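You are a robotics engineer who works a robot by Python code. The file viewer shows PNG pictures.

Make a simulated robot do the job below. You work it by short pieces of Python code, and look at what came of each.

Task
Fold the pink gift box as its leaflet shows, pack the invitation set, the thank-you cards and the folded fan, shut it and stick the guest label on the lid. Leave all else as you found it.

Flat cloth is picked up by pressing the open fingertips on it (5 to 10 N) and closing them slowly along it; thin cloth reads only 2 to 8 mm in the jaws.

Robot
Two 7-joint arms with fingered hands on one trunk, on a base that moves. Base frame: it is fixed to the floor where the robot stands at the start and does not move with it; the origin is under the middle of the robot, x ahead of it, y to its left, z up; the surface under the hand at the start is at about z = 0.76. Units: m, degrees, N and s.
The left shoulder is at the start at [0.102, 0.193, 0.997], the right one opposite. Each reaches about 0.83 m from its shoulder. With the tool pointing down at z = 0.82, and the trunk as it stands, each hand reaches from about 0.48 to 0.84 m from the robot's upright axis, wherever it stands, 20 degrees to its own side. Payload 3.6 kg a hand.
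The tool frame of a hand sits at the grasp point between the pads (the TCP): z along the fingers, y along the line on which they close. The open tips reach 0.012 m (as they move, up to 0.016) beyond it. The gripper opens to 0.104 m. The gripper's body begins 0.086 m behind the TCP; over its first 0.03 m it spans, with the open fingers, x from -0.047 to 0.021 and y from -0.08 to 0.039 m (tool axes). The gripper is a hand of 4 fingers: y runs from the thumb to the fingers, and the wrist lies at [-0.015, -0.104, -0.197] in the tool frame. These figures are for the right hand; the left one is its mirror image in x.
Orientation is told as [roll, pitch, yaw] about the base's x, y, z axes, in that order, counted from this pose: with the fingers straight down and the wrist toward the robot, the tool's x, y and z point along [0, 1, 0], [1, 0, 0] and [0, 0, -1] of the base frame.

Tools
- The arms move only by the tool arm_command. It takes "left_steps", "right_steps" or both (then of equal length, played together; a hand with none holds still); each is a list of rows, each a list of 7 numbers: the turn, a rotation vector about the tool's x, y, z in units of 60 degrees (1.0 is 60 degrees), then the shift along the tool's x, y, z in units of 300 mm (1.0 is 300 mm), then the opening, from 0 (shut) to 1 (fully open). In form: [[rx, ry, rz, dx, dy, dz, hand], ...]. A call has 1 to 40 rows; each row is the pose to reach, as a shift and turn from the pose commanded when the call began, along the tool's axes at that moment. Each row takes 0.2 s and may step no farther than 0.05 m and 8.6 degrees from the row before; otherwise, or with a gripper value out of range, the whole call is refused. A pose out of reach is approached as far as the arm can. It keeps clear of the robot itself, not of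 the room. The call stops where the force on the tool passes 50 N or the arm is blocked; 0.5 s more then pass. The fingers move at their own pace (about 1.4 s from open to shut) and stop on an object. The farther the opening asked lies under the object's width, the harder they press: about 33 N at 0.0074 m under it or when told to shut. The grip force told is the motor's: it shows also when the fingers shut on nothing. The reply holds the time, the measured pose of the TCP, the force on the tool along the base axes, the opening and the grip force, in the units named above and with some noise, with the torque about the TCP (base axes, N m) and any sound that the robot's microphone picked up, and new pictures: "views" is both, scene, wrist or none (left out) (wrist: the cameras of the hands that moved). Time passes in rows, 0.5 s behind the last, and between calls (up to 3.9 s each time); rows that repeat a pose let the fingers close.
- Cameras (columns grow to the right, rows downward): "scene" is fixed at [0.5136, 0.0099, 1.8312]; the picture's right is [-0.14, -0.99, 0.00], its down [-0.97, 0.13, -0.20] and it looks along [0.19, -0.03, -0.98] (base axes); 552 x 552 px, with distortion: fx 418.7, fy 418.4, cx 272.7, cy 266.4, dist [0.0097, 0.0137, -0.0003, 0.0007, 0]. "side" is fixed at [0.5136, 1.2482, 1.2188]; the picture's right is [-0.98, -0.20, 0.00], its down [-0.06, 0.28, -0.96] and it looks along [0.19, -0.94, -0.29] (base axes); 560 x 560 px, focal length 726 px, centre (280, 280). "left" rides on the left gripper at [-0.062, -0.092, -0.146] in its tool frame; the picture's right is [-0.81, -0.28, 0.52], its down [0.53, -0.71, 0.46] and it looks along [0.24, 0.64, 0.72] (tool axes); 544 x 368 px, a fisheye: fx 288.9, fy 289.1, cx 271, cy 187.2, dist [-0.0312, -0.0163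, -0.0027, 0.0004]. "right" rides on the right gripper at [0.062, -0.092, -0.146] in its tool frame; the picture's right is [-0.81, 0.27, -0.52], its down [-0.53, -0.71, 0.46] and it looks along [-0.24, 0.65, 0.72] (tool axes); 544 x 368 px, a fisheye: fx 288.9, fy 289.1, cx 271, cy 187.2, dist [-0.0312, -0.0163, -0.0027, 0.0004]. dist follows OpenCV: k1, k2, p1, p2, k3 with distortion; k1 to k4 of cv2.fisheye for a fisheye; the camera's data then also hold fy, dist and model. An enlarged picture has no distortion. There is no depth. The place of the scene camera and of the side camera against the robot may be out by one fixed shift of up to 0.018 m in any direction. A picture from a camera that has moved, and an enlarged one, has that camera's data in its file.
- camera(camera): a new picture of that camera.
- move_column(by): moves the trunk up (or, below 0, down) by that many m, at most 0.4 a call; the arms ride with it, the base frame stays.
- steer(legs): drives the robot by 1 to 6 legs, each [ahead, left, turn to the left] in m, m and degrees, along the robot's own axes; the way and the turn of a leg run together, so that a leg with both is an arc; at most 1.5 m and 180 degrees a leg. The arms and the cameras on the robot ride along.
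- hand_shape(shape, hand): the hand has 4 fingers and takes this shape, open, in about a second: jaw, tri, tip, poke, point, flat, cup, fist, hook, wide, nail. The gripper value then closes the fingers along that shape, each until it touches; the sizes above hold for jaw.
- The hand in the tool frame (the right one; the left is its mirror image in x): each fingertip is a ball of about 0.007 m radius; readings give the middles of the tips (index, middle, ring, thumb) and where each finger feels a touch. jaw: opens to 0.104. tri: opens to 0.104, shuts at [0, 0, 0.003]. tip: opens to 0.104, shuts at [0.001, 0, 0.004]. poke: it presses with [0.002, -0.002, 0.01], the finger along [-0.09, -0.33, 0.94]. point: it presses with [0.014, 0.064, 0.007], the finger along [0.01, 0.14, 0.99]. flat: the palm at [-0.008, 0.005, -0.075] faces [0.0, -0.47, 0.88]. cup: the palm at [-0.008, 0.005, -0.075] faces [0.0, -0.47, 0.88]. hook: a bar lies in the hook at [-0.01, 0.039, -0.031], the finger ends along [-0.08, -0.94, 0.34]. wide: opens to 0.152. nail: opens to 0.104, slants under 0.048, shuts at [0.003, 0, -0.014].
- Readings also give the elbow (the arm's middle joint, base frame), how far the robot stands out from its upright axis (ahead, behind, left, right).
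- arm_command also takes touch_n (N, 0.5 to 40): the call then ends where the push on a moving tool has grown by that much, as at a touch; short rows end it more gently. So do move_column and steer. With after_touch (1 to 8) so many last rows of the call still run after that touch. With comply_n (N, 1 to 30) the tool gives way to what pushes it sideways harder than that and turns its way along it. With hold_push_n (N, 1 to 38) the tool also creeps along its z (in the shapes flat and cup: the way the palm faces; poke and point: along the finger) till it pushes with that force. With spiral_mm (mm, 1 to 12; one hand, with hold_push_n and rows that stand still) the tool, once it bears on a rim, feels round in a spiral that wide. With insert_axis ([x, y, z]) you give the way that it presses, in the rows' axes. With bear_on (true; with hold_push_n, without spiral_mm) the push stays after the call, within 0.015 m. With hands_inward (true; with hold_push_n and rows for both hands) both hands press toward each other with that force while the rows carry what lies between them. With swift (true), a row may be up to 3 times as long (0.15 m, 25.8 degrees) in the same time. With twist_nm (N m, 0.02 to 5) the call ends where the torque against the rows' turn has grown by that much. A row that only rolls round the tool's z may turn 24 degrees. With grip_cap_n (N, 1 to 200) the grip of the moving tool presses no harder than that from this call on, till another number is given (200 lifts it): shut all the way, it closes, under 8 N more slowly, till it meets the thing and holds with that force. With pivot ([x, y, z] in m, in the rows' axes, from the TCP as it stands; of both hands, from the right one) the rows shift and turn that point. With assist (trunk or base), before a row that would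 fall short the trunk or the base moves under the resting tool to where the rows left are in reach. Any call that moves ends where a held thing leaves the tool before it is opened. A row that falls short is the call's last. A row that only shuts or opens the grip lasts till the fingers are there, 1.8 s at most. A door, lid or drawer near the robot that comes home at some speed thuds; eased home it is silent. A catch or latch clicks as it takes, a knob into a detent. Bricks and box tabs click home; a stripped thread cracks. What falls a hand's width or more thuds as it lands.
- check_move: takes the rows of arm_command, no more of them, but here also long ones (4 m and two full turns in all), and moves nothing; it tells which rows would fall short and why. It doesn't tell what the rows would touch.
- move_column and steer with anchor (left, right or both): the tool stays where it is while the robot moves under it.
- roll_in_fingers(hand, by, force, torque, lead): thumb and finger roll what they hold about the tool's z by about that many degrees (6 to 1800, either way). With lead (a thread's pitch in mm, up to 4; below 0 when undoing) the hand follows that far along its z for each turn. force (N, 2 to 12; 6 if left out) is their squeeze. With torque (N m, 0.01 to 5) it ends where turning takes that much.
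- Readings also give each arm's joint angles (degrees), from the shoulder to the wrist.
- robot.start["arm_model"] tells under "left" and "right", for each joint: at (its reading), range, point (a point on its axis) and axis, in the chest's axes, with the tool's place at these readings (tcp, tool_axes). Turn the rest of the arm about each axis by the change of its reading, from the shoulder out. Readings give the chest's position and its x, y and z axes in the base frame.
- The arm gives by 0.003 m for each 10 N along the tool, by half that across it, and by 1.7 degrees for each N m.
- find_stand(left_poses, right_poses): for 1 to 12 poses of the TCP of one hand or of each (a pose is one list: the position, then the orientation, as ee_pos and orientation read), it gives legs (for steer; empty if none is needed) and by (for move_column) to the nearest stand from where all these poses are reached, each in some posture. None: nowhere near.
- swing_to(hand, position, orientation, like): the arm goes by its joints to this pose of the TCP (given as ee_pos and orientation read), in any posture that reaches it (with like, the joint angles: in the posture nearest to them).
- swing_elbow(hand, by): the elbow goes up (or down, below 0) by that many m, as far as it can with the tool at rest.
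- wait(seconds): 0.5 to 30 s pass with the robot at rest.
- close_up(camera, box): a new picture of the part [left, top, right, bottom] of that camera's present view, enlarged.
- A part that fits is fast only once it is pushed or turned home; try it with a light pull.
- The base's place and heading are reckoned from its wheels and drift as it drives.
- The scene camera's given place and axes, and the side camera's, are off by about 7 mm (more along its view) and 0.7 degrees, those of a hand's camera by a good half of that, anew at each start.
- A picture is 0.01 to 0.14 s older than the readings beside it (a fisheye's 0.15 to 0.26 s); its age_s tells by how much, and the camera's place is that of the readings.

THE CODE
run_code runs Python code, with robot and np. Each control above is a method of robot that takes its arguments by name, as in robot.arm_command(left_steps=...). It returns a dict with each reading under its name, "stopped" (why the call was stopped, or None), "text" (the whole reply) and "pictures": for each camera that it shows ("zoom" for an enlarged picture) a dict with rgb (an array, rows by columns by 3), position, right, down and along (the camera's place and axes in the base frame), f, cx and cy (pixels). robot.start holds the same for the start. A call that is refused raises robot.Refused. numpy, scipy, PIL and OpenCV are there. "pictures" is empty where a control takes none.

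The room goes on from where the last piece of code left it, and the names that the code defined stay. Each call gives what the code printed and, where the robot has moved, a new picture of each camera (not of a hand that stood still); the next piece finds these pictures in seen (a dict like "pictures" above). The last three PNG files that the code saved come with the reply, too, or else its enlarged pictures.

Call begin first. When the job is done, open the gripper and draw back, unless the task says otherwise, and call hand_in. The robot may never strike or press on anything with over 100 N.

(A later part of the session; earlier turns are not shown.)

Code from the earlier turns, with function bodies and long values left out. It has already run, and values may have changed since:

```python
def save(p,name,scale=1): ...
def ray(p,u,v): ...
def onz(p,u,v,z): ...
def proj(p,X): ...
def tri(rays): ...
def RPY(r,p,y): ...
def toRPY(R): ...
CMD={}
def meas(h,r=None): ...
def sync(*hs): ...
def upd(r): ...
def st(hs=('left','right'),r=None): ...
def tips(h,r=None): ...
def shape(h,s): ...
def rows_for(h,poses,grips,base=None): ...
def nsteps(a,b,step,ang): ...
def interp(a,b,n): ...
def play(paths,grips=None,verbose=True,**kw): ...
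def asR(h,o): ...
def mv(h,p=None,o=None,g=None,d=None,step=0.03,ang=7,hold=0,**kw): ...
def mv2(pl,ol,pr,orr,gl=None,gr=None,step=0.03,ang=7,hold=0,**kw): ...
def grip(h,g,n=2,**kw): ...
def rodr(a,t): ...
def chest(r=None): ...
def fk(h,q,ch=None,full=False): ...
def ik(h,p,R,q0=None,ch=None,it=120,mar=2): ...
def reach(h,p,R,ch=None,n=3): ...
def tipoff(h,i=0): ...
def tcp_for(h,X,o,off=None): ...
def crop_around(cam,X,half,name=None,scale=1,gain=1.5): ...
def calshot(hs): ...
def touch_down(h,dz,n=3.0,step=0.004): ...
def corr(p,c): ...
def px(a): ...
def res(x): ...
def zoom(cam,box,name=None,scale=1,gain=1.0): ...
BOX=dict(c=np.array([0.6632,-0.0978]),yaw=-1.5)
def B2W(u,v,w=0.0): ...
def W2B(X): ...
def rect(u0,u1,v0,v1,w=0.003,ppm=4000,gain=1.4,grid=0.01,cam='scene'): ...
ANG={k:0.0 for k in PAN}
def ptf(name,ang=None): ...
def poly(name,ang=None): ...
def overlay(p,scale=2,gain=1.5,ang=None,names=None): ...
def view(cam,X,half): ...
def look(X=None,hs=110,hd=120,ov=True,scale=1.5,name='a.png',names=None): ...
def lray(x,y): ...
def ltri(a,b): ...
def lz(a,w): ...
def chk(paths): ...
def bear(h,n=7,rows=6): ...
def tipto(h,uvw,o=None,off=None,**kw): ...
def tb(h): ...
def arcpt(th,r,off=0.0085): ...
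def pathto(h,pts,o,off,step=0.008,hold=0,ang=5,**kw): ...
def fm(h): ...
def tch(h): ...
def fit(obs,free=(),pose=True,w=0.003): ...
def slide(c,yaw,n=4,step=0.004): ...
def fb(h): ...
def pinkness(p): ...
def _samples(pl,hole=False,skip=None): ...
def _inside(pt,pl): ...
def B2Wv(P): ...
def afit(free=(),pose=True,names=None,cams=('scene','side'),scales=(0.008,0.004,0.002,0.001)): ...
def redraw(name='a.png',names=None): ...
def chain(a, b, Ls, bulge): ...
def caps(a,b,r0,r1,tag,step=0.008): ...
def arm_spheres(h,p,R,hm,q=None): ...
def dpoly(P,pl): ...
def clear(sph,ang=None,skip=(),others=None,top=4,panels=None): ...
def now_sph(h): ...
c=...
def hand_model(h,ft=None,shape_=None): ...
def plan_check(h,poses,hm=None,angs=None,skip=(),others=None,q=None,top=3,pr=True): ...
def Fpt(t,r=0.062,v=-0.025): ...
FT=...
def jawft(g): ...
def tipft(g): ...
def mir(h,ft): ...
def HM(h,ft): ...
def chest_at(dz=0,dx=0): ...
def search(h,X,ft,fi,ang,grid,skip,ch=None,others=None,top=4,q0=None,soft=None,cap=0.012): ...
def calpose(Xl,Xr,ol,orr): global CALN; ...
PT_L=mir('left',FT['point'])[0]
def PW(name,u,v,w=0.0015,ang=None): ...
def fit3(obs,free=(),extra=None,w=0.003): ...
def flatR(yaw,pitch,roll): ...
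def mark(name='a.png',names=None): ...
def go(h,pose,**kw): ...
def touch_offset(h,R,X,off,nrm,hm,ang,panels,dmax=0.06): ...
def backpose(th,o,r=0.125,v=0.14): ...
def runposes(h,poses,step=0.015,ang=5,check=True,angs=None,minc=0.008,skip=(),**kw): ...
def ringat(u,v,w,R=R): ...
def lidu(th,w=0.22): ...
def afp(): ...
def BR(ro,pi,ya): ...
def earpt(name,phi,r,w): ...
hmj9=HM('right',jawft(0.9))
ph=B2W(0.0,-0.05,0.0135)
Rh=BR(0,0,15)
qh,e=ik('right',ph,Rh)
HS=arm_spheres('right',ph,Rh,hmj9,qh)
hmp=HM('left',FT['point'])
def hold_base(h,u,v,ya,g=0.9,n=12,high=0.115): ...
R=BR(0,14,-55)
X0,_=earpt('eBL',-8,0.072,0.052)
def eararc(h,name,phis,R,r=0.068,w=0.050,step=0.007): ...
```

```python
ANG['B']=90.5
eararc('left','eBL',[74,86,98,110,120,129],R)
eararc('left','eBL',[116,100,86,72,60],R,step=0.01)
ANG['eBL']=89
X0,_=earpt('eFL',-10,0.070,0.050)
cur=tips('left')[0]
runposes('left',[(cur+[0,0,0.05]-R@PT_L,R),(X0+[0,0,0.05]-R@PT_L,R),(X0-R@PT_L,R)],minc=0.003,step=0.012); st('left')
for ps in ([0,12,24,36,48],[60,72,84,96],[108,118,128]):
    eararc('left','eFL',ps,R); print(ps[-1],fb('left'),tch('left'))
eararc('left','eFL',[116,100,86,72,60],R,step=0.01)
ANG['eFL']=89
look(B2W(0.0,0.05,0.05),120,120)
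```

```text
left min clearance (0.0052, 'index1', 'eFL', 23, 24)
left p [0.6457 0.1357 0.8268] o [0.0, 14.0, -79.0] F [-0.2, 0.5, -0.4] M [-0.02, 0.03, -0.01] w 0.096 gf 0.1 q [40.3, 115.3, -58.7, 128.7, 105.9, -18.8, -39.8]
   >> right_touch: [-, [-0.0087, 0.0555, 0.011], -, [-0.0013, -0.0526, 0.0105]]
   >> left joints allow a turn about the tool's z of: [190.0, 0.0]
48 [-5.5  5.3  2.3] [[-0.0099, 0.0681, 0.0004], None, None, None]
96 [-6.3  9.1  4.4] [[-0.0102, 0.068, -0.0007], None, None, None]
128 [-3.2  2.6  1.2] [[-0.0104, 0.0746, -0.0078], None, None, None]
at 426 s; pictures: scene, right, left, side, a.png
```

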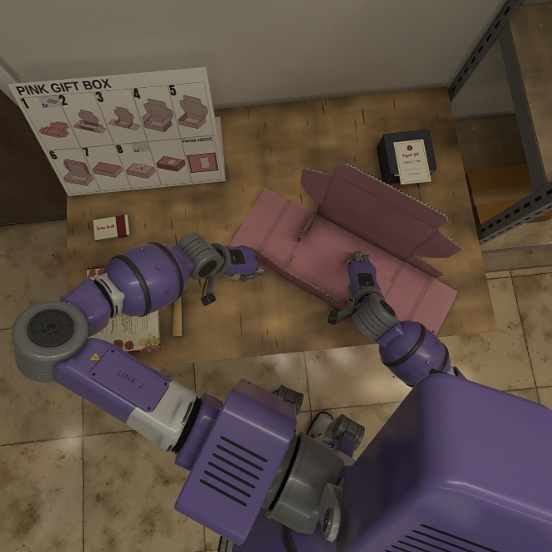

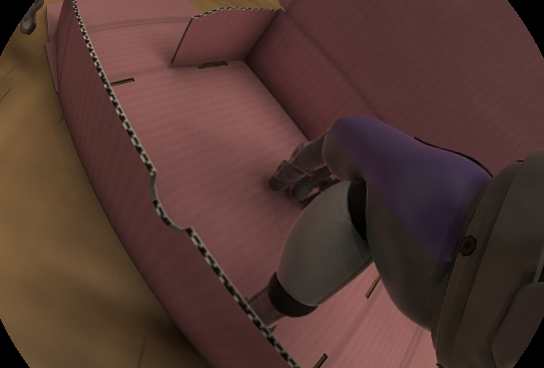

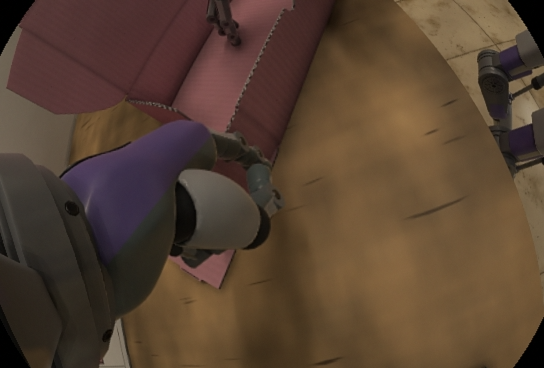

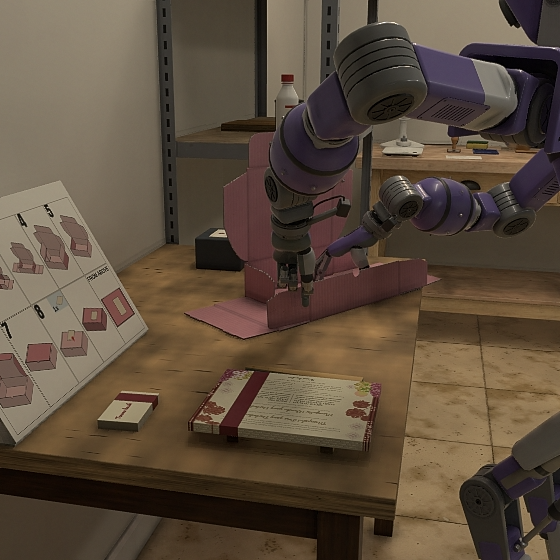

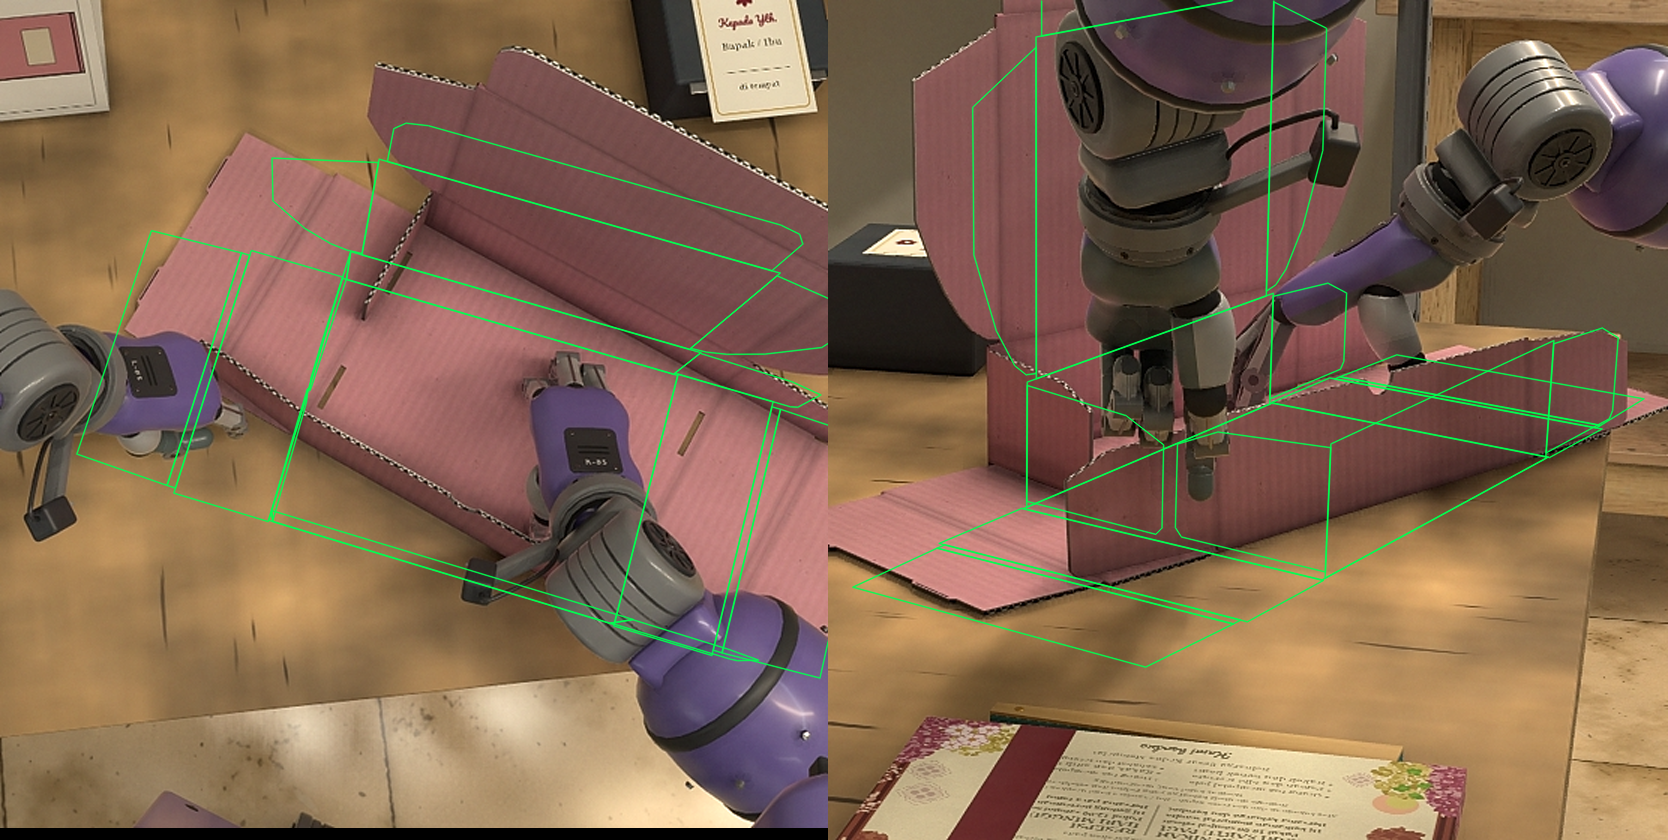

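```python
cur=CMD['left'][0].copy()
runposes('left',[(cur+[-0.02,0.02,0.0],R),(cur+[-0.02,0.06,0.08],R)],check=False,step=0.01)
BOX['c']=np.array([0.685,-0.195]); BOX['yaw']=-37; ANG.update(F=100,eFL=10)
look(B2W(0.0,0.05,0.05),130,120,ov=False)
print(tb('right'),fb('right'),tch('right'))
zoom('left',[150,0,450,300],'b.png',1.3,1.5)
```

```text
[[ 0.0208  0.0074  0.0112]
 [ 0.0327 -0.007   0.0126]
 [ 0.0367 -0.0217  0.0157]
 [-0.0708 -0.0466  0.0114]] [ 2.9 -0.8 11.7] [None, [-0.0097, 0.0601, 0.0105], None, [0.003, -0.0578, 0.009]]
at 429 s; pictures: scene, left, side, a.png, b.png
```

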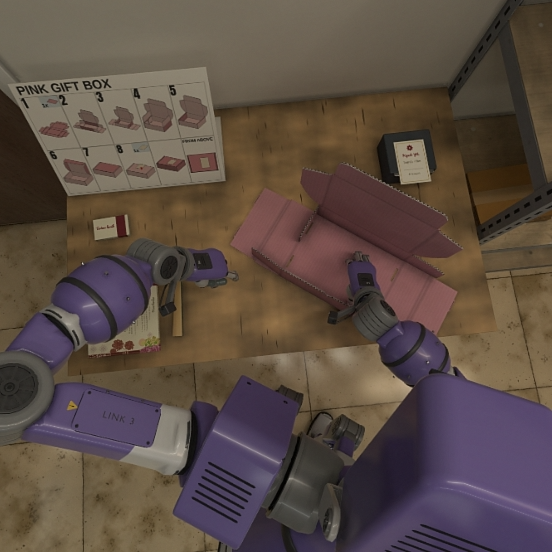

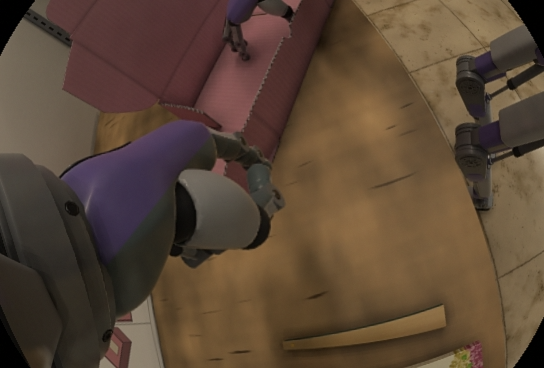

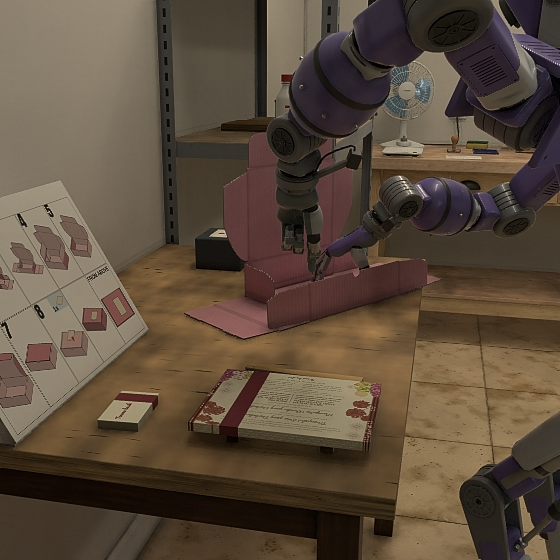

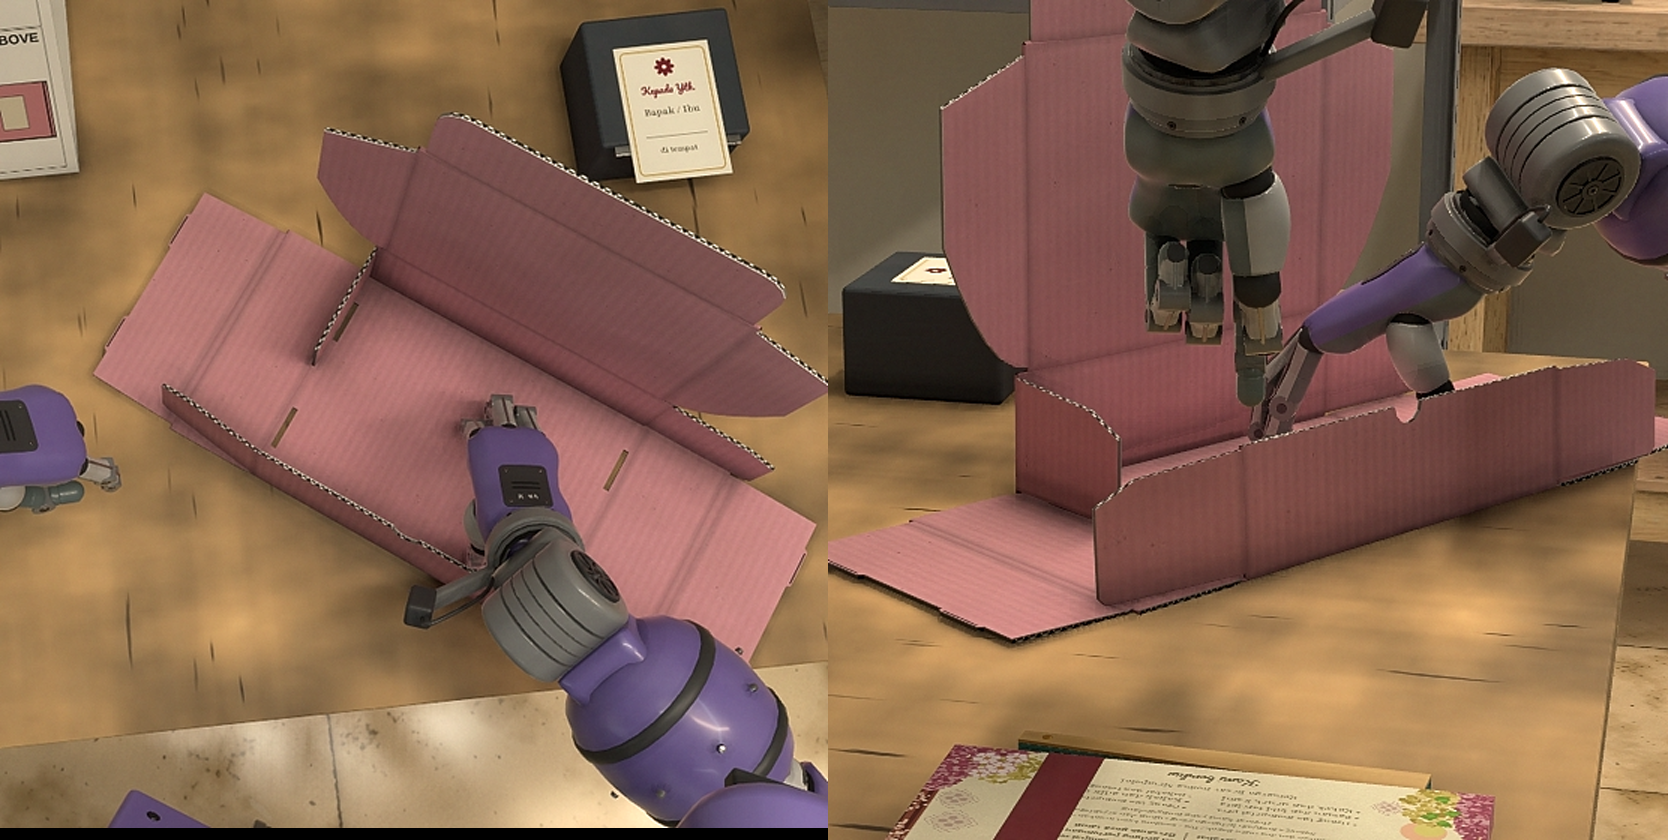

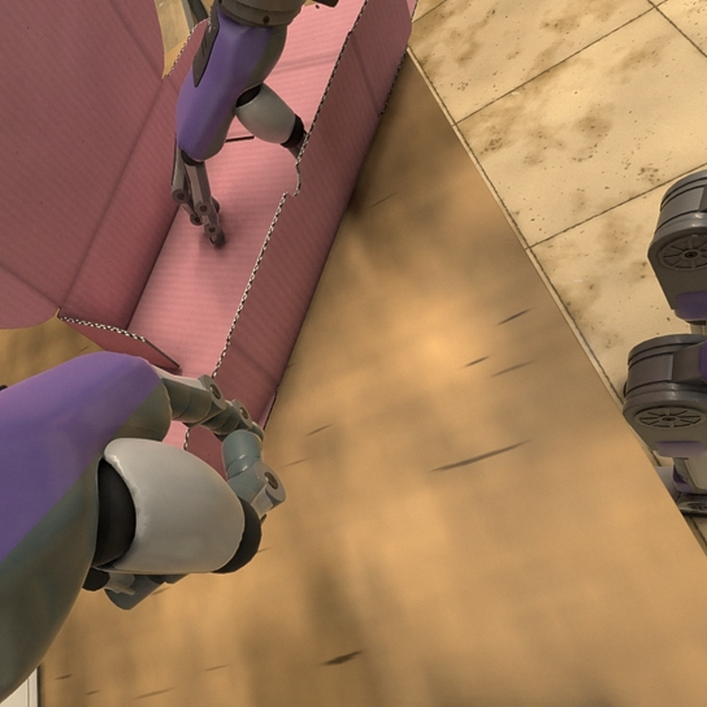

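```python
ANG['eBL']=89
fit([('iL',.091,.283,(205,193)),('iL',-.091,.283,(94,373)),('iR',.091,-.283,(816,524)),('iL',-.091,.283,(1013,642)),('base',.0515,.125,(346,322)),('base',-.0515,.125,(285,427)),('base',.0515,-.125,(616,470)),('eBR',.152,-.221,(774,467)),('eBL',.152,.221,(1119,439)),('eBL',.105,.221,(313,363)),('wL',.331,.184,(325,128)),('wL',.331,.184,(942,108)),('eFL',-.152,.221,(163,385)),('eFL',-.152,.221,(1094,512)),('eFR',-.152,-.221,(1655,398-28))],free=['B','lid','wL','F','eBL','eFL'],w=0.002)
afp(); mark()
HS=now_sph('right')
for o in [(0,14,-55),(0,14,-30),(0,14,-80)]:
    R=BR(*o); poses=[(B2W(u,0.10,0.055)-R@PT_L,R) for u in (-0.06,-0.085,-0.105)]
    print(o); plan_check('left',poses,hmp,[dict(ANG,F=f) for f in (98,92,72)],[('index2','F'),('index1','F')],HS)
for o in [(0,0,-25),(0,-10,-25),(0,-10,-45),(0,-20,-40)]:
    R=BR(*o); poses=[];angs=[]; ANG_=dict(ANG); ANG['F']=86
    for phi,w in ((-5,0.018),(20,0.018),(40,0.022),(55,0.03)):
        X,ang=earpt('eFL',phi,0.074,w); poses.append((X-R@PT_L,R)); angs.append(ang)
    ANG.update(ANG_)
    print(o); plan_check('left',poses,hmp,angs,[('index2','eFL')],HS,top=2)
```

```text
BOX {'c': array([ 0.6952, -0.1844]), 'yaw': -37.26930873570376} {'B': 89.6, 'lid': -0.6, 'wL': 7.6, 'F': 91.9, 'eBL': 88.6, 'eFL': 8.8} res mm [0.2 1.  0.4 1.3 0.5 0.3 0.6 1.1 0.8 0.8 1.1 0.9 0.2 1.1 0.5]
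BOX [ 0.6952 -0.1836] -37.27 {} score 113.9
(0, 14, -55)
0 ik0.0000 [ 38.  58.  -8. 112.  74. -85. -33.] [(0.0093, 'thumb2', 'F'), (0.0133, 'thumb2', 'eFL'), (0.045, 'index2', 'base')]
1 ik0.0000 [ 30.  61.  -3. 117.  75. -82. -32.] [(0.0087, 'thumb2', 'F'), (0.0125, 'thumb2', 'eFL'), (0.045, 'index2', 'base')]
2 ik0.0000 [ 23.  63.   2. 121.  76. -80. -32.] [(0.0102, 'thumb2', 'F'), (0.0142, 'thumb2', 'eFL'), (0.0456, 'index2', 'base')]
(0, 14, -30)
0 ik0.0000 [-17. 108.  16. 124.  74. -35.  18.] [(0.0072, 'thumb2', 'F'), (0.015, 'middle1', 'eFL'), (0.045, 'index2', 'base')]
1 ik0.0000 [-10.  99.  11. 129.  70. -41.  17.] [(0.0068, 'middle0', 'F'), (0.0086, 'middle0', 'eFL'), (0.045, 'index2', 'base')]
2 ik0.0000 [ -1.  81.  10. 132.  67. -57.   9.] [(0.0118, 'middle0', 'F'), (0.0129, 'middle0', 'eFL'), (0.0456, 'index2', 'base')]
(0, 14, -80)
0 ik0.0000 [ 56.  59. -26. 101.  83. -88. -60.] [(0.0156, 'thumb2', 'F'), (0.0174, 'thumb2', 'eFL'), (0.0379, 'ring0', 'eBL')]
1 ik0.0000 [ 50.  63. -23. 106.  85. -85. -58.] [(0.0064, 'thumb2', 'F'), (0.0087, 'thumb2', 'eFL'), (0.045, 'index2', 'base')]
2 ik0.0000 [ 45.  67. -21. 110.  87. -82. -57.] [(0.0109, 'thumb2', 'F'), (0.0128, 'thumb2', 'eFL'), (0.0456, 'index2', 'base')]
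(0, 0, -25)
0 ik0.0001 [ 46. 102. -66. 116. 117.  -5. -44.] [(-0.0067, 'index1', 'eFL'), (0.0114, 'index2', 'table')]
1 ik0.0001 [ 33.  99. -50. 113. 106.  -9. -31.] [(-0.0065, 'index1', 'eFL'), (0.0107, 'index2', 'oL')]
2 ik0.0002 [ 28.  96. -39. 112.  92. -14. -16.] [(-0.0057, 'index1', 'eFL'), (0.0163, 'index2', 'oL')]
3 ik0.0001 [ 28.  94. -35. 113.  84. -19.  -8.] [(-0.0047, 'index1', 'eFL'), (0.0253, 'index2', 'oL')]
(0, -10, -25)
0 ik0.0001 [ 109.  103. -126.  112.  159.   -9.  -96.] [(-0.0041, 'index1', 'eFL'), (0.0114, 'index2', 'table')]
1 ik0.0002 [ 105.   98. -121.  109.  158.   -8.  -91.] [(-0.0035, 'index1', 'eFL'), (0.0107, 'index2', 'oL')]
2 ik0.0001 [  93.   95. -107.  109.  147.   -6.  -77.] [(-0.0027, 'index1', 'eFL'), (0.0163, 'index2', 'oL')]
3 ik0.0002 [ 78.  93. -90. 111. 120.  -5. -48.] [(-0.0021, 'index1', 'eFL'), (0.0253, 'index2', 'oL')]
(0, -10, -45)
0 ik0.0002 [  95.   95. -110.   97.  162.  -32. -108.] [(-0.0043, 'index1', 'eFL'), (0.0114, 'index2', 'table')]
1 ik0.0000 [  96.   91. -108.   94.  159.  -32. -103.] [(-0.0039, 'index1', 'eFL'), (0.0107, 'index2', 'oL')]
2 ik0.0000 [  97.   88. -107.   93.  155.  -32.  -97.] [(-0.0033, 'index1', 'eFL'), (0.0163, 'index2', 'oL')]
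3 ik0.0000 [  99.   87. -106.   95.  150.  -30.  -91.] [(-0.0026, 'index1', 'eFL'), (0.0253, 'index2', 'oL')]
(0, -20, -40)
0 ik0.0206 [ 133.  103. -145.   99.  162.  -32. -111.] [(-0.0021, 'index1', 'eFL'), (0.0114, 'index2', 'table')]
1 ik0.0282 [ 134.   99. -145.   99.  162.  -29. -107.] [(-0.0009, 'index1', 'eFL'), (0.0107, 'index2', 'oL')]
2 ik0.0308 [ 135.   95. -145.   99.  162.  -26. -104.] [(-0.0, 'index1', 'eFL'), (0.0163, 'index2', 'oL')]
3 ik0.0285 [ 135.   93. -145.  101.  162.  -24. -101.] [(0.0005, 'index1', 'eFL'), (0.0253, 'index2', 'oL')]
at 429 s; pictures: a.png
```

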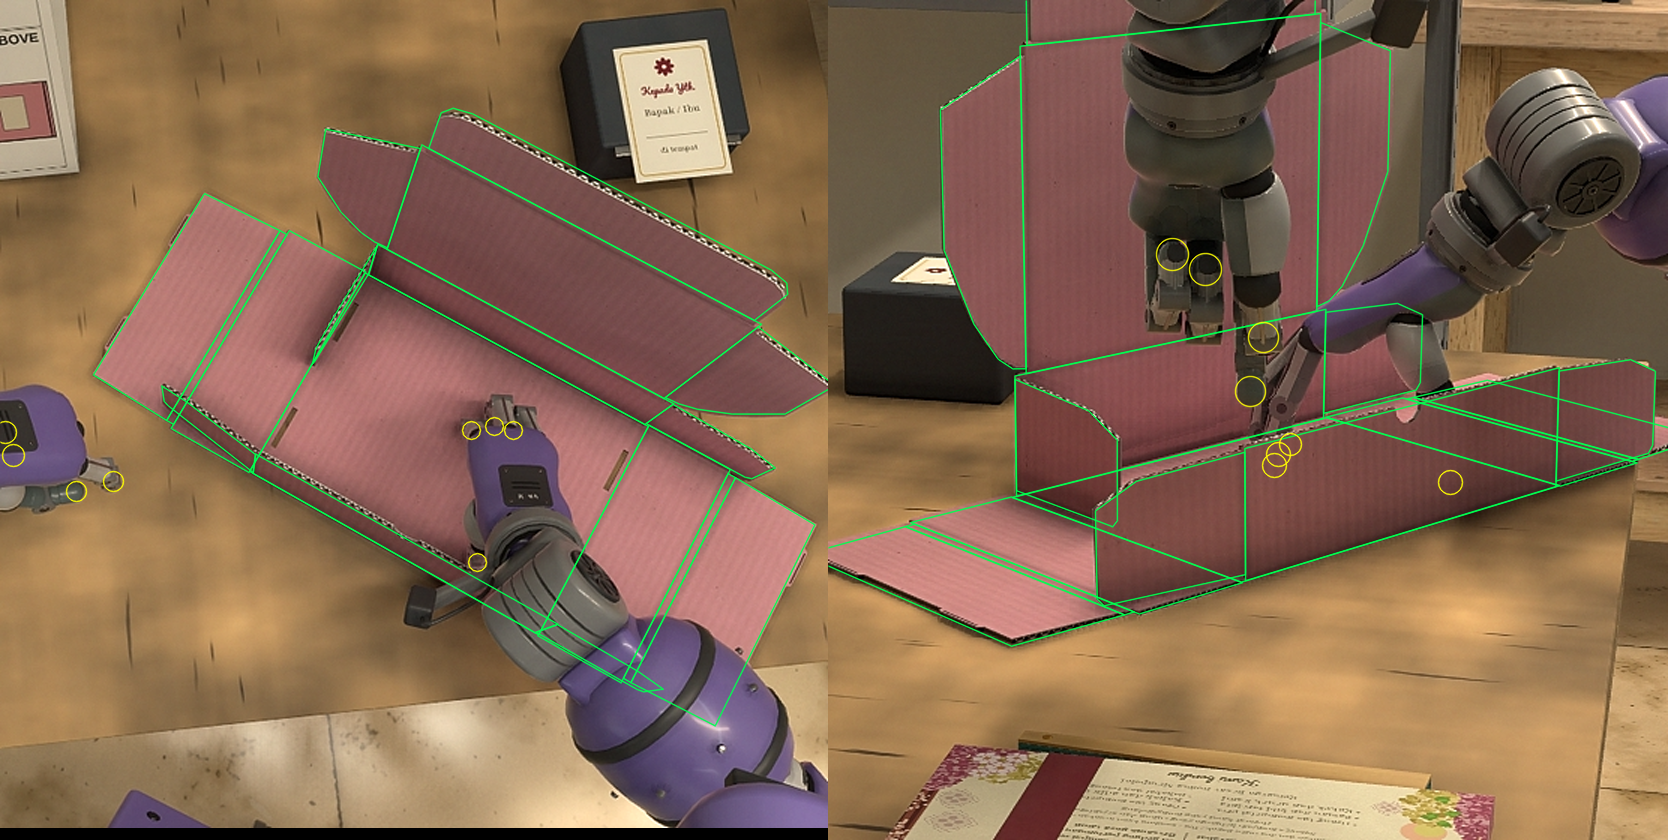

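```python
sync('right')
runposes('right',[(CMD['right'][0]+[0,0,0.012],CMD['right'][1])],step=0.004,check=False)
c=W2B(CMD['right'][0])
runposes('right',[(B2W(c[0]+0.012,c[1],0.05),CMD['right'][1]),(B2W(c[0]+0.005,c[1],0.125),CMD['right'][1])],step=0.01,minc=0.0)
R=BR(0,14,-55)
runposes('left',[(B2W(-0.055,0.10,0.115)-R@PT_L,R),(B2W(-0.055,0.10,0.056)-R@PT_L,R)],minc=0.004,step=0.012)
r=runposes('left',[(B2W(-0.085,0.10,0.056)-R@PT_L,R),(B2W(-0.150,0.098,0.056)-R@PT_L,R)],check=False,step=0.005,touch_n=3); st('left')
runposes('left',[(CMD['left'][0]+[0.006,0,0.0],R),(CMD['left'][0]+[0.01,0,0.06],R)],check=False,step=0.01)
BOX['c']=np.array([0.667,-0.165]); BOX['yaw']=-24; ANG['F']=88
look(B2W(0.0,0.03,0.05),130,120); afp(); mark()
```

```text
right p [ 0.65   -0.1959  0.7755] o [-0.3, 0.1, -9.2] F [-0.1, 0.5, 0.1] M [0.02, -0.01, 0.0] w 0.093 gf 0.1 q [68.9, 10.0, -69.7, 101.7, 13.5, -80.6, 49.9]
   >> right joints allow a turn about the tool's z of: [70.0, -140.0]
   >> stopped in row 3 (right hand): the held thing left the tool; the commanded pose is now the measured one
STOPPED stopped in row 3 (right hand): the held thing left the tool; the commanded pose is now the measured one
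Traceback (most recent call last):
  File "code74", line 3, in <module>
    runposes('right',[(CMD['right'][0]+[0,0,0.012],CMD['right'][1])],step=0.004,check=False)
    ~~~~~~~~^^^^^^^^^^^^^^^^^^^^^^^^^^^^^^^^^^^^^^^^^^^^^^^^^^^^^^^^^^^^^^^^^^^^^^^^^^^^^^^^
  File "code63", line 20, in runposes
    if (r['stopped'] and 'touch_n' not in kw) or (not r['stopped'] and np.linalg.norm(meas(h)[0]-cur[0])>0.008): st(h); raise RuntimeError('ended short')
                                                                                                                        ^^^^^^^^^^^^^^^^^^^^^^^^^^^^^^^^^
RuntimeError: ended short
at 430 s; pictures: scene, right, side
```

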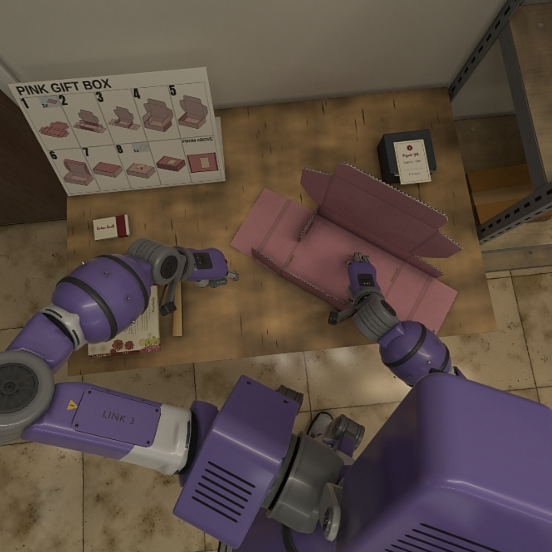

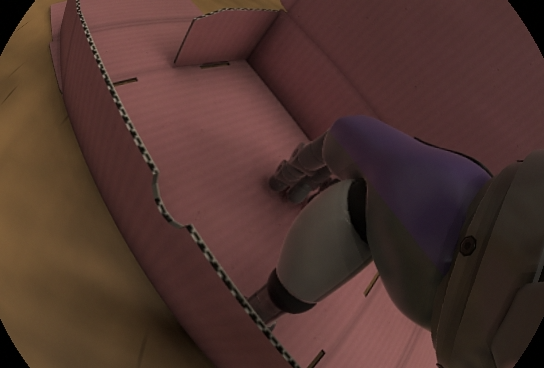

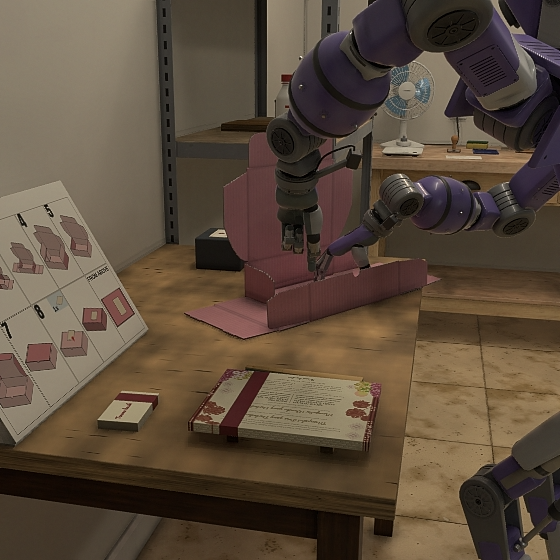

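```python
def release(h,dz=0.012):
    sync(h); tgt=CMD[h][0]+[0,0,dz]
    for _ in range(3):
        r=mv(h,tgt,step=0.004,verbose=False)
        if not r['stopped']: break
c=W2B(CMD['right'][0])
runposes('right',[(B2W(c[0]+0.004,c[1],0.03),CMD['right'][1]),(B2W(c[0]+0.012,c[1],0.06),CMD['right'][1]),(B2W(c[0]+0.005,c[1],0.125),CMD['right'][1])],step=0.01,minc=0.0)
R=BR(0,14,-55)
runposes('left',[(B2W(-0.055,0.10,0.115)-R@PT_L,R),(B2W(-0.055,0.10,0.056)-R@PT_L,R)],minc=0.004,step=0.012)
r=runposes('left',[(B2W(-0.085,0.10,0.056)-R@PT_L,R),(B2W(-0.150,0.098,0.056)-R@PT_L,R)],check=False,step=0.005,touch_n=3); st('left')
runposes('left',[(CMD['left'][0]+[0.006,0,0.0],R),(CMD['left'][0]+[0.01,0,0.06],R)],check=False,step=0.01)
BOX['c']=np.array([0.667,-0.165]); BOX['yaw']=-24; ANG['F']=88
look(B2W(0.0,0.03,0.05),130,120); afp(); mark()
```

```text
right min clearance (0.0083, 'thumb0', 'F', 0, 13)
left min clearance (0.0175, 'thumb2', 'F', 18, 19)
left p [0.6495 0.0488 0.8318] o [-0.1, 14.1, -92.3] F [0.8, -0.3, -0.9] M [0.02, -0.01, 0.04] w 0.0 gf 0.0 q [17.5, 104.9, -22.7, 129.6, 91.3, -32.7, -25.9]
   >> left_touch: [[-0.0208, 0.0592, 0.0024], -, -, -]
   >> left joints allow a turn about the tool's z of: [20.0, 0.0]
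BOX [ 0.6701 -0.1568] -26.34 {} score 27.0
at 444 s; pictures: scene, right, left, side, a.png
```

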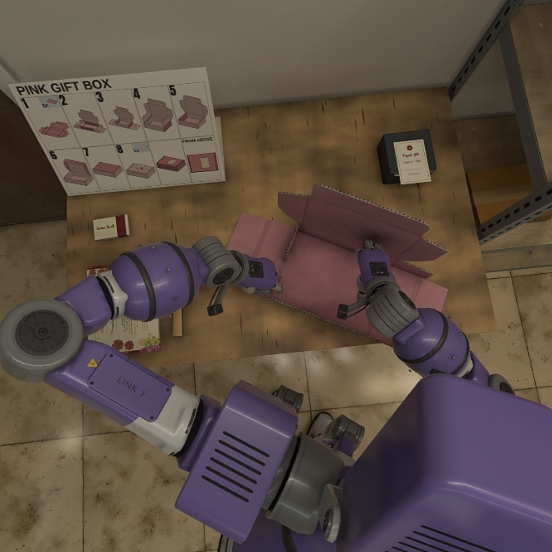

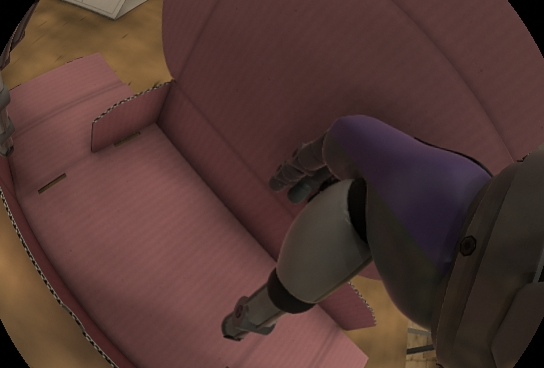

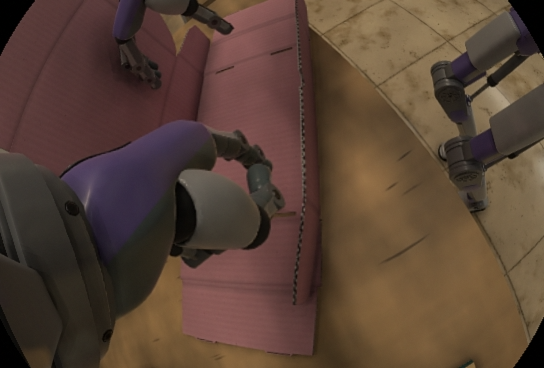

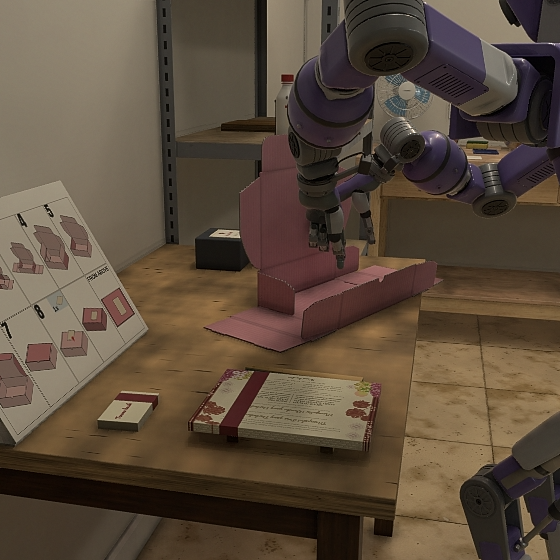

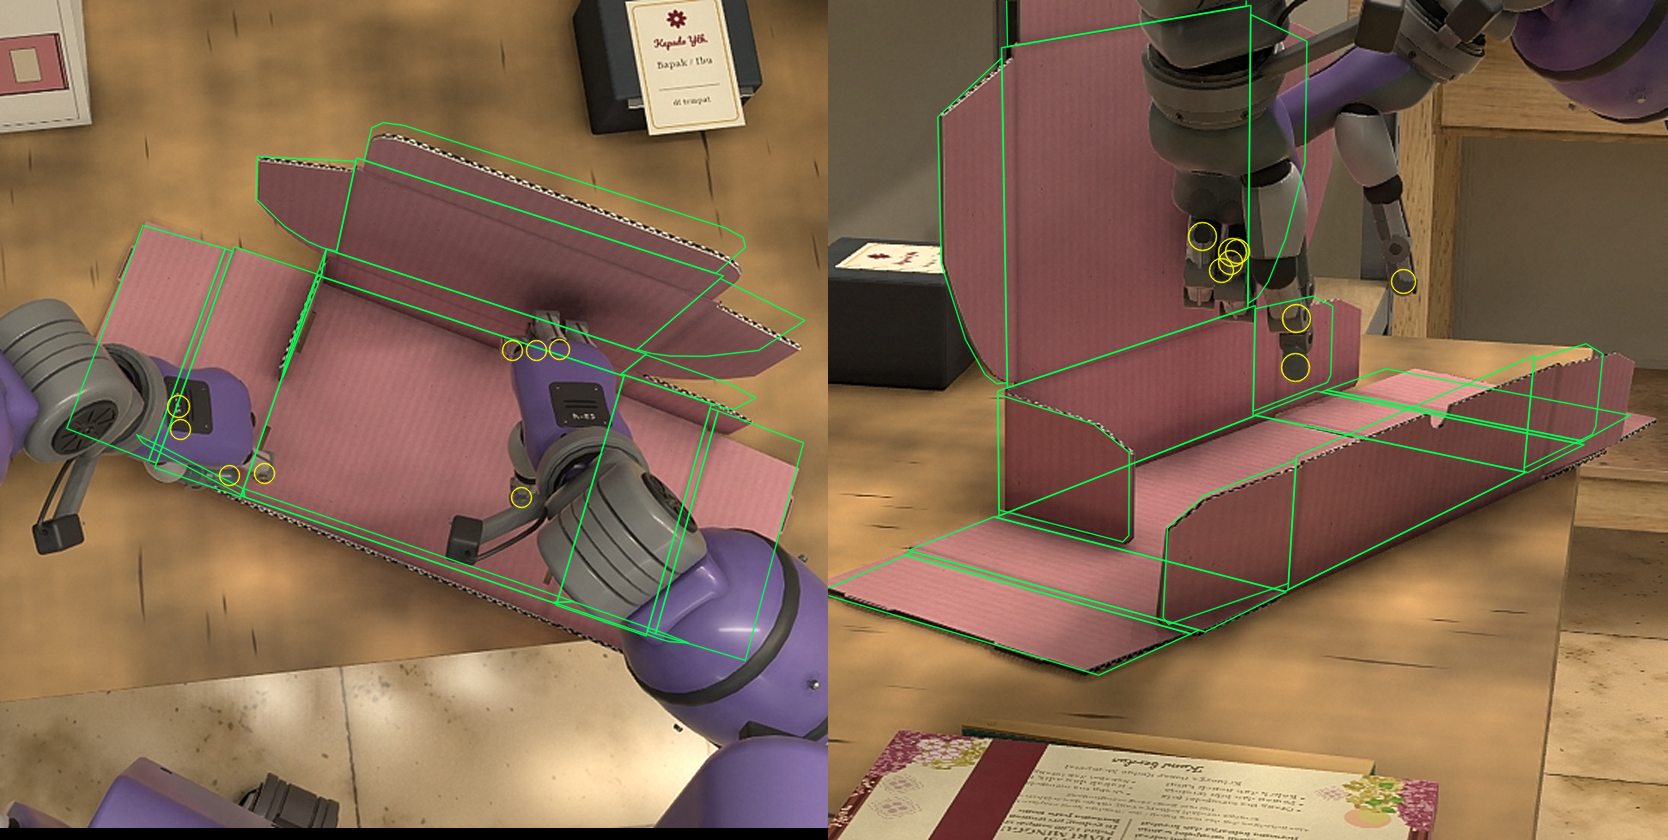

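```python
import io,contextlib
def afp(names=None):
    names=names or [n for n in ('base','oL','oR','iL','iR','bL','bR') if n=='base' or (abs(ANG['o'+n[1]])<1)]
    c0,y0=BOX['c'].copy(),BOX['yaw']; best=None
    for dy,dc in [(0,(0,0)),(4,(0,0)),(-4,(0,0)),(0,(.01,0)),(0,(-.01,0)),(0,(0,.01)),(0,(0,-.01))]:
        BOX['c']=c0+dc; BOX['yaw']=y0+dy; f=io.StringIO()
        with contextlib.redirect_stdout(f): afit(names=names,scales=(0.006,0.003,0.0015,0.001))
        sc=float(f.getvalue().split()[-1])
        if best is None or sc>best[0]: best=(sc,BOX['c'].copy(),BOX['yaw'])
    BOX['c'],BOX['yaw']=best[1],best[2]; print('BOX',best[1].round(4),round(best[2],2),'score',best[0])
BOX['c']=np.array([0.662,-0.159]); BOX['yaw']=-29; afp(); mark()
runposes('left',[(B2W(-0.12,0.20,0.12)-R@PT_L,R)])
for ro in (0,4,8):
  for u0 in (-0.080,-0.084):
    Rh=rodr(B2W(0,1)-B2W(0,0),np.radians(-ro))@BR(0,0,90)
    print(ro,u0,end=' '); plan_check('right',[(B2W(u0,-0.045,0.0135),Rh)],hmj9,[dict(ANG,F=f) for f in (90,)],skip=[('','base'),('','table')],top=2)
    print('    ',[ (f,clear(arm_spheres('right',B2W(u0,-0.045,0.0135),Rh,hmj9),dict(ANG,F=f),panels=['F'],skip=[('','table')],top=1)[0][:2]) for f in (84,80,76)])
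```

```text
BOX [ 0.6632 -0.1505] -28.88 score 73.2
left min clearance (0.0356, 'index2', 'F', 0, 7)
0 -0.08 0 ik0.0000 [ 77.  21. -77. 104.  64. -60. -21.] [(-0.001, 'index0', 'F'), (0.0205, 'thumb0', 'eFR')]
     [(84, (0.0032, 'index1')), (80, (0.0039, 'index2')), (76, (0.0044, 'index2'))]
0 -0.084 0 ik0.0000 [ 77.  21. -77. 105.  63. -60. -20.] [(-0.005, 'index0', 'F'), (0.0189, 'thumb1', 'eFR')]
     [(84, (-0.0008, 'index1')), (80, (-0.0, 'index2')), (76, (0.0005, 'index2'))]
4 -0.08 0 ik0.0000 [ 78.  22. -79. 107.  59. -58. -18.] [(-0.005, 'index0', 'F'), (0.0191, 'thumb0', 'eFR')]
     [(84, (0.0019, 'index0')), (80, (0.0038, 'index1')), (76, (0.0045, 'index2'))]
4 -0.084 0 ik0.0000 [ 77.  22. -79. 108.  58. -58. -18.] [(-0.009, 'index0', 'F'), (0.018, 'thumb0', 'eFR')]
     [(84, (-0.002, 'index0')), (80, (-0.0001, 'index1')), (76, (0.0006, 'index2'))]
8 -0.08 0 ik0.0000 [ 78.  23. -81. 109.  54. -57. -16.] [(-0.0089, 'index0', 'F'), (0.0181, 'thumb0', 'eFR')]
     [(84, (-0.0021, 'index0')), (80, (0.0026, 'index0')), (76, (0.0044, 'index1'))]
8 -0.084 0 ik0.0000 [ 78.  23. -81. 110.  53. -57. -15.] [(-0.0125, 'thumb0', 'F'), (0.0174, 'thumb0', 'eFR')]
     [(84, (-0.0058, 'index0')), (80, (-0.0013, 'index0')), (76, (0.0005, 'index1'))]
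at 446 s; pictures: scene, left, side, a.png
```

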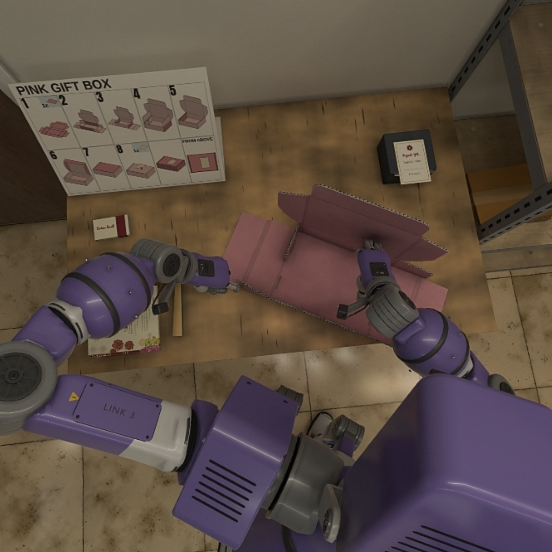

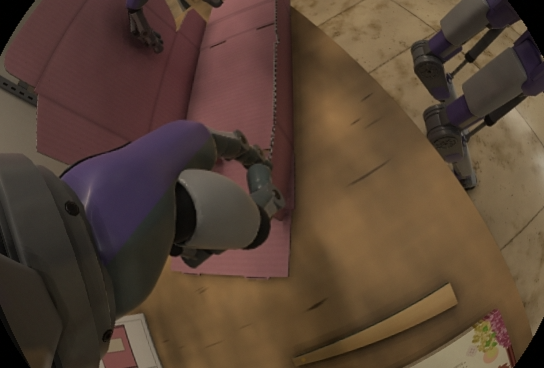

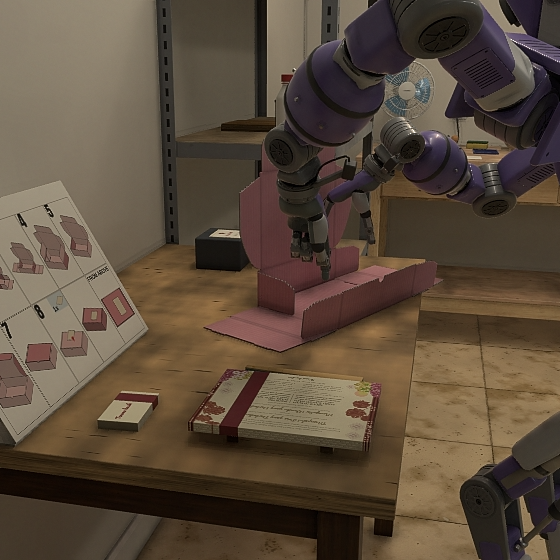

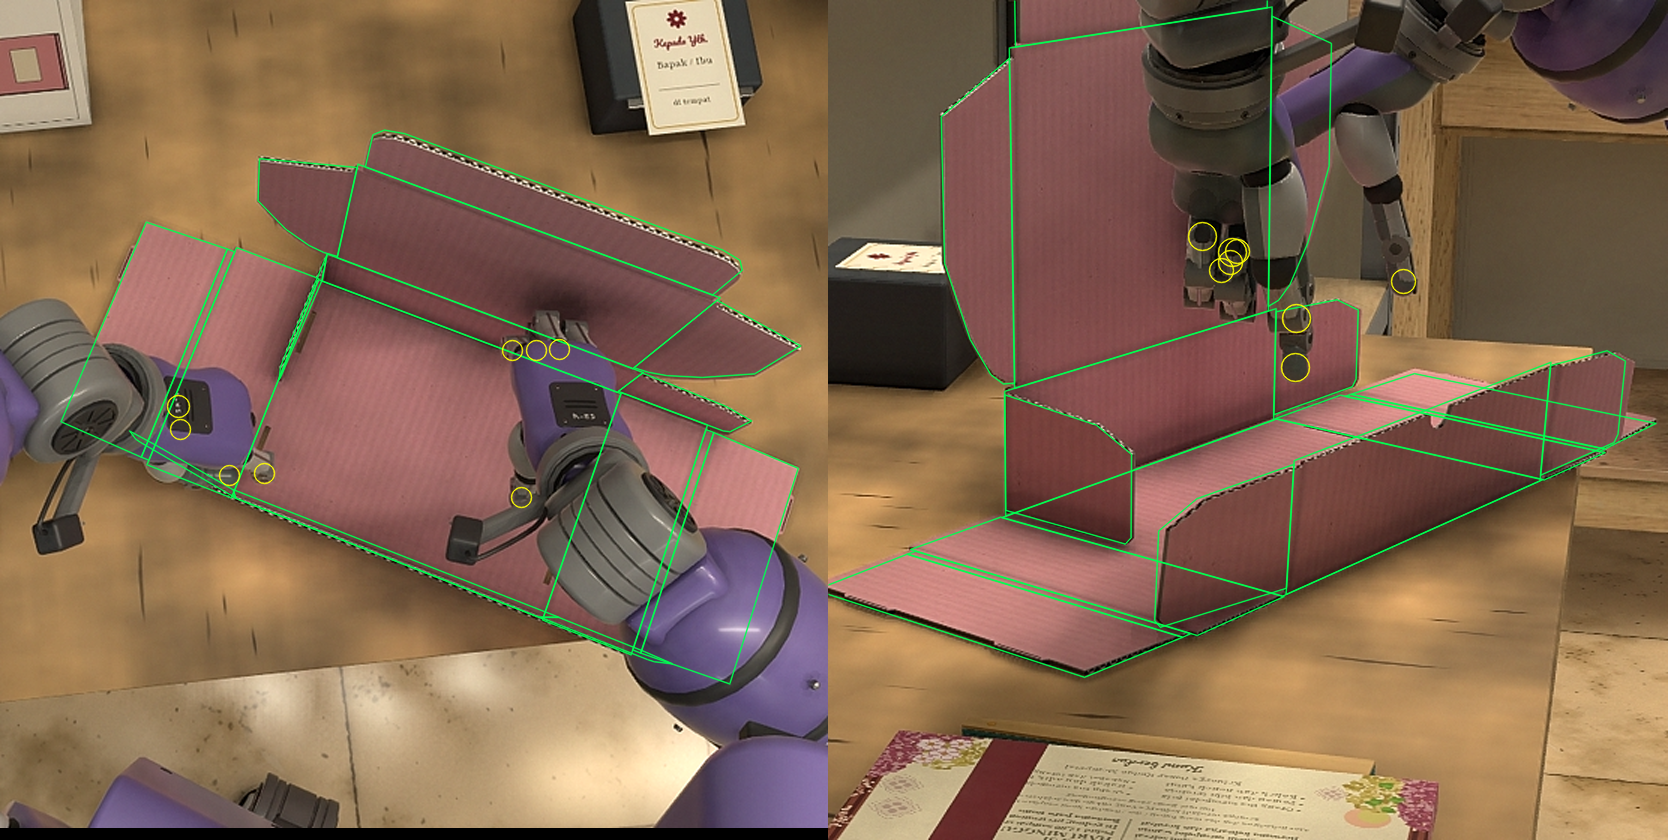

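```python
ANG['F']=87
runposes('right',[(B2W(-0.02,-0.045,0.13),BR(0,0,45)),(B2W(-0.074,-0.045,0.115),BR(0,0,90))],step=0.015)
runposes('right',[(B2W(-0.074,-0.045,0.024),BR(0,0,90))],step=0.012,minc=0.003)
touch_down('right',0.02,3)
vax=B2W(0,1)-B2W(0,0)
a=CMD['right']; b=(a[0]+[0,0,0.001],rodr(vax,np.radians(-13))@a[1])
play({'right':[a]*3+interp(a,b,8)+[b]*3},hold_push_n=11,bear_on=True); print(tb('right'))
look(B2W(0.0,0.03,0.05),130,120); afp(); ANG['F']=83; mark()
```

```text
right min clearance (0.014, 'ring1', 'lid', 0, 15)
right min clearance (0.0085, 'index1', 'F', 7, 8)
right p [ 0.5743 -0.1531  0.7727] o [-12.7, -0.6, 61.5] F [-0.8, -0.1, 9.6] M [0.38, -0.03, 0.09] w 0.0948 gf 0.1 q [68.1, 21.4, -71.7, 111.6, 46.0, -62.2, -22.3]
   >> right_touch: [[0.0094, 0.0592, 0.0087], -, -, [0.0011, -0.0557, 0.0102]]
   >> right joints allow a turn about the tool's z of: [110.0, -190.0]
[[-0.0822  0.0099  0.0091]
 [-0.066   0.0085  0.0129]
 [-0.0502  0.0088  0.02  ]
 [-0.0762 -0.0994  0.0101]]
BOX [ 0.6632 -0.1505] -28.88 score 109.1
at 456 s; pictures: scene, right, side, a.png
```

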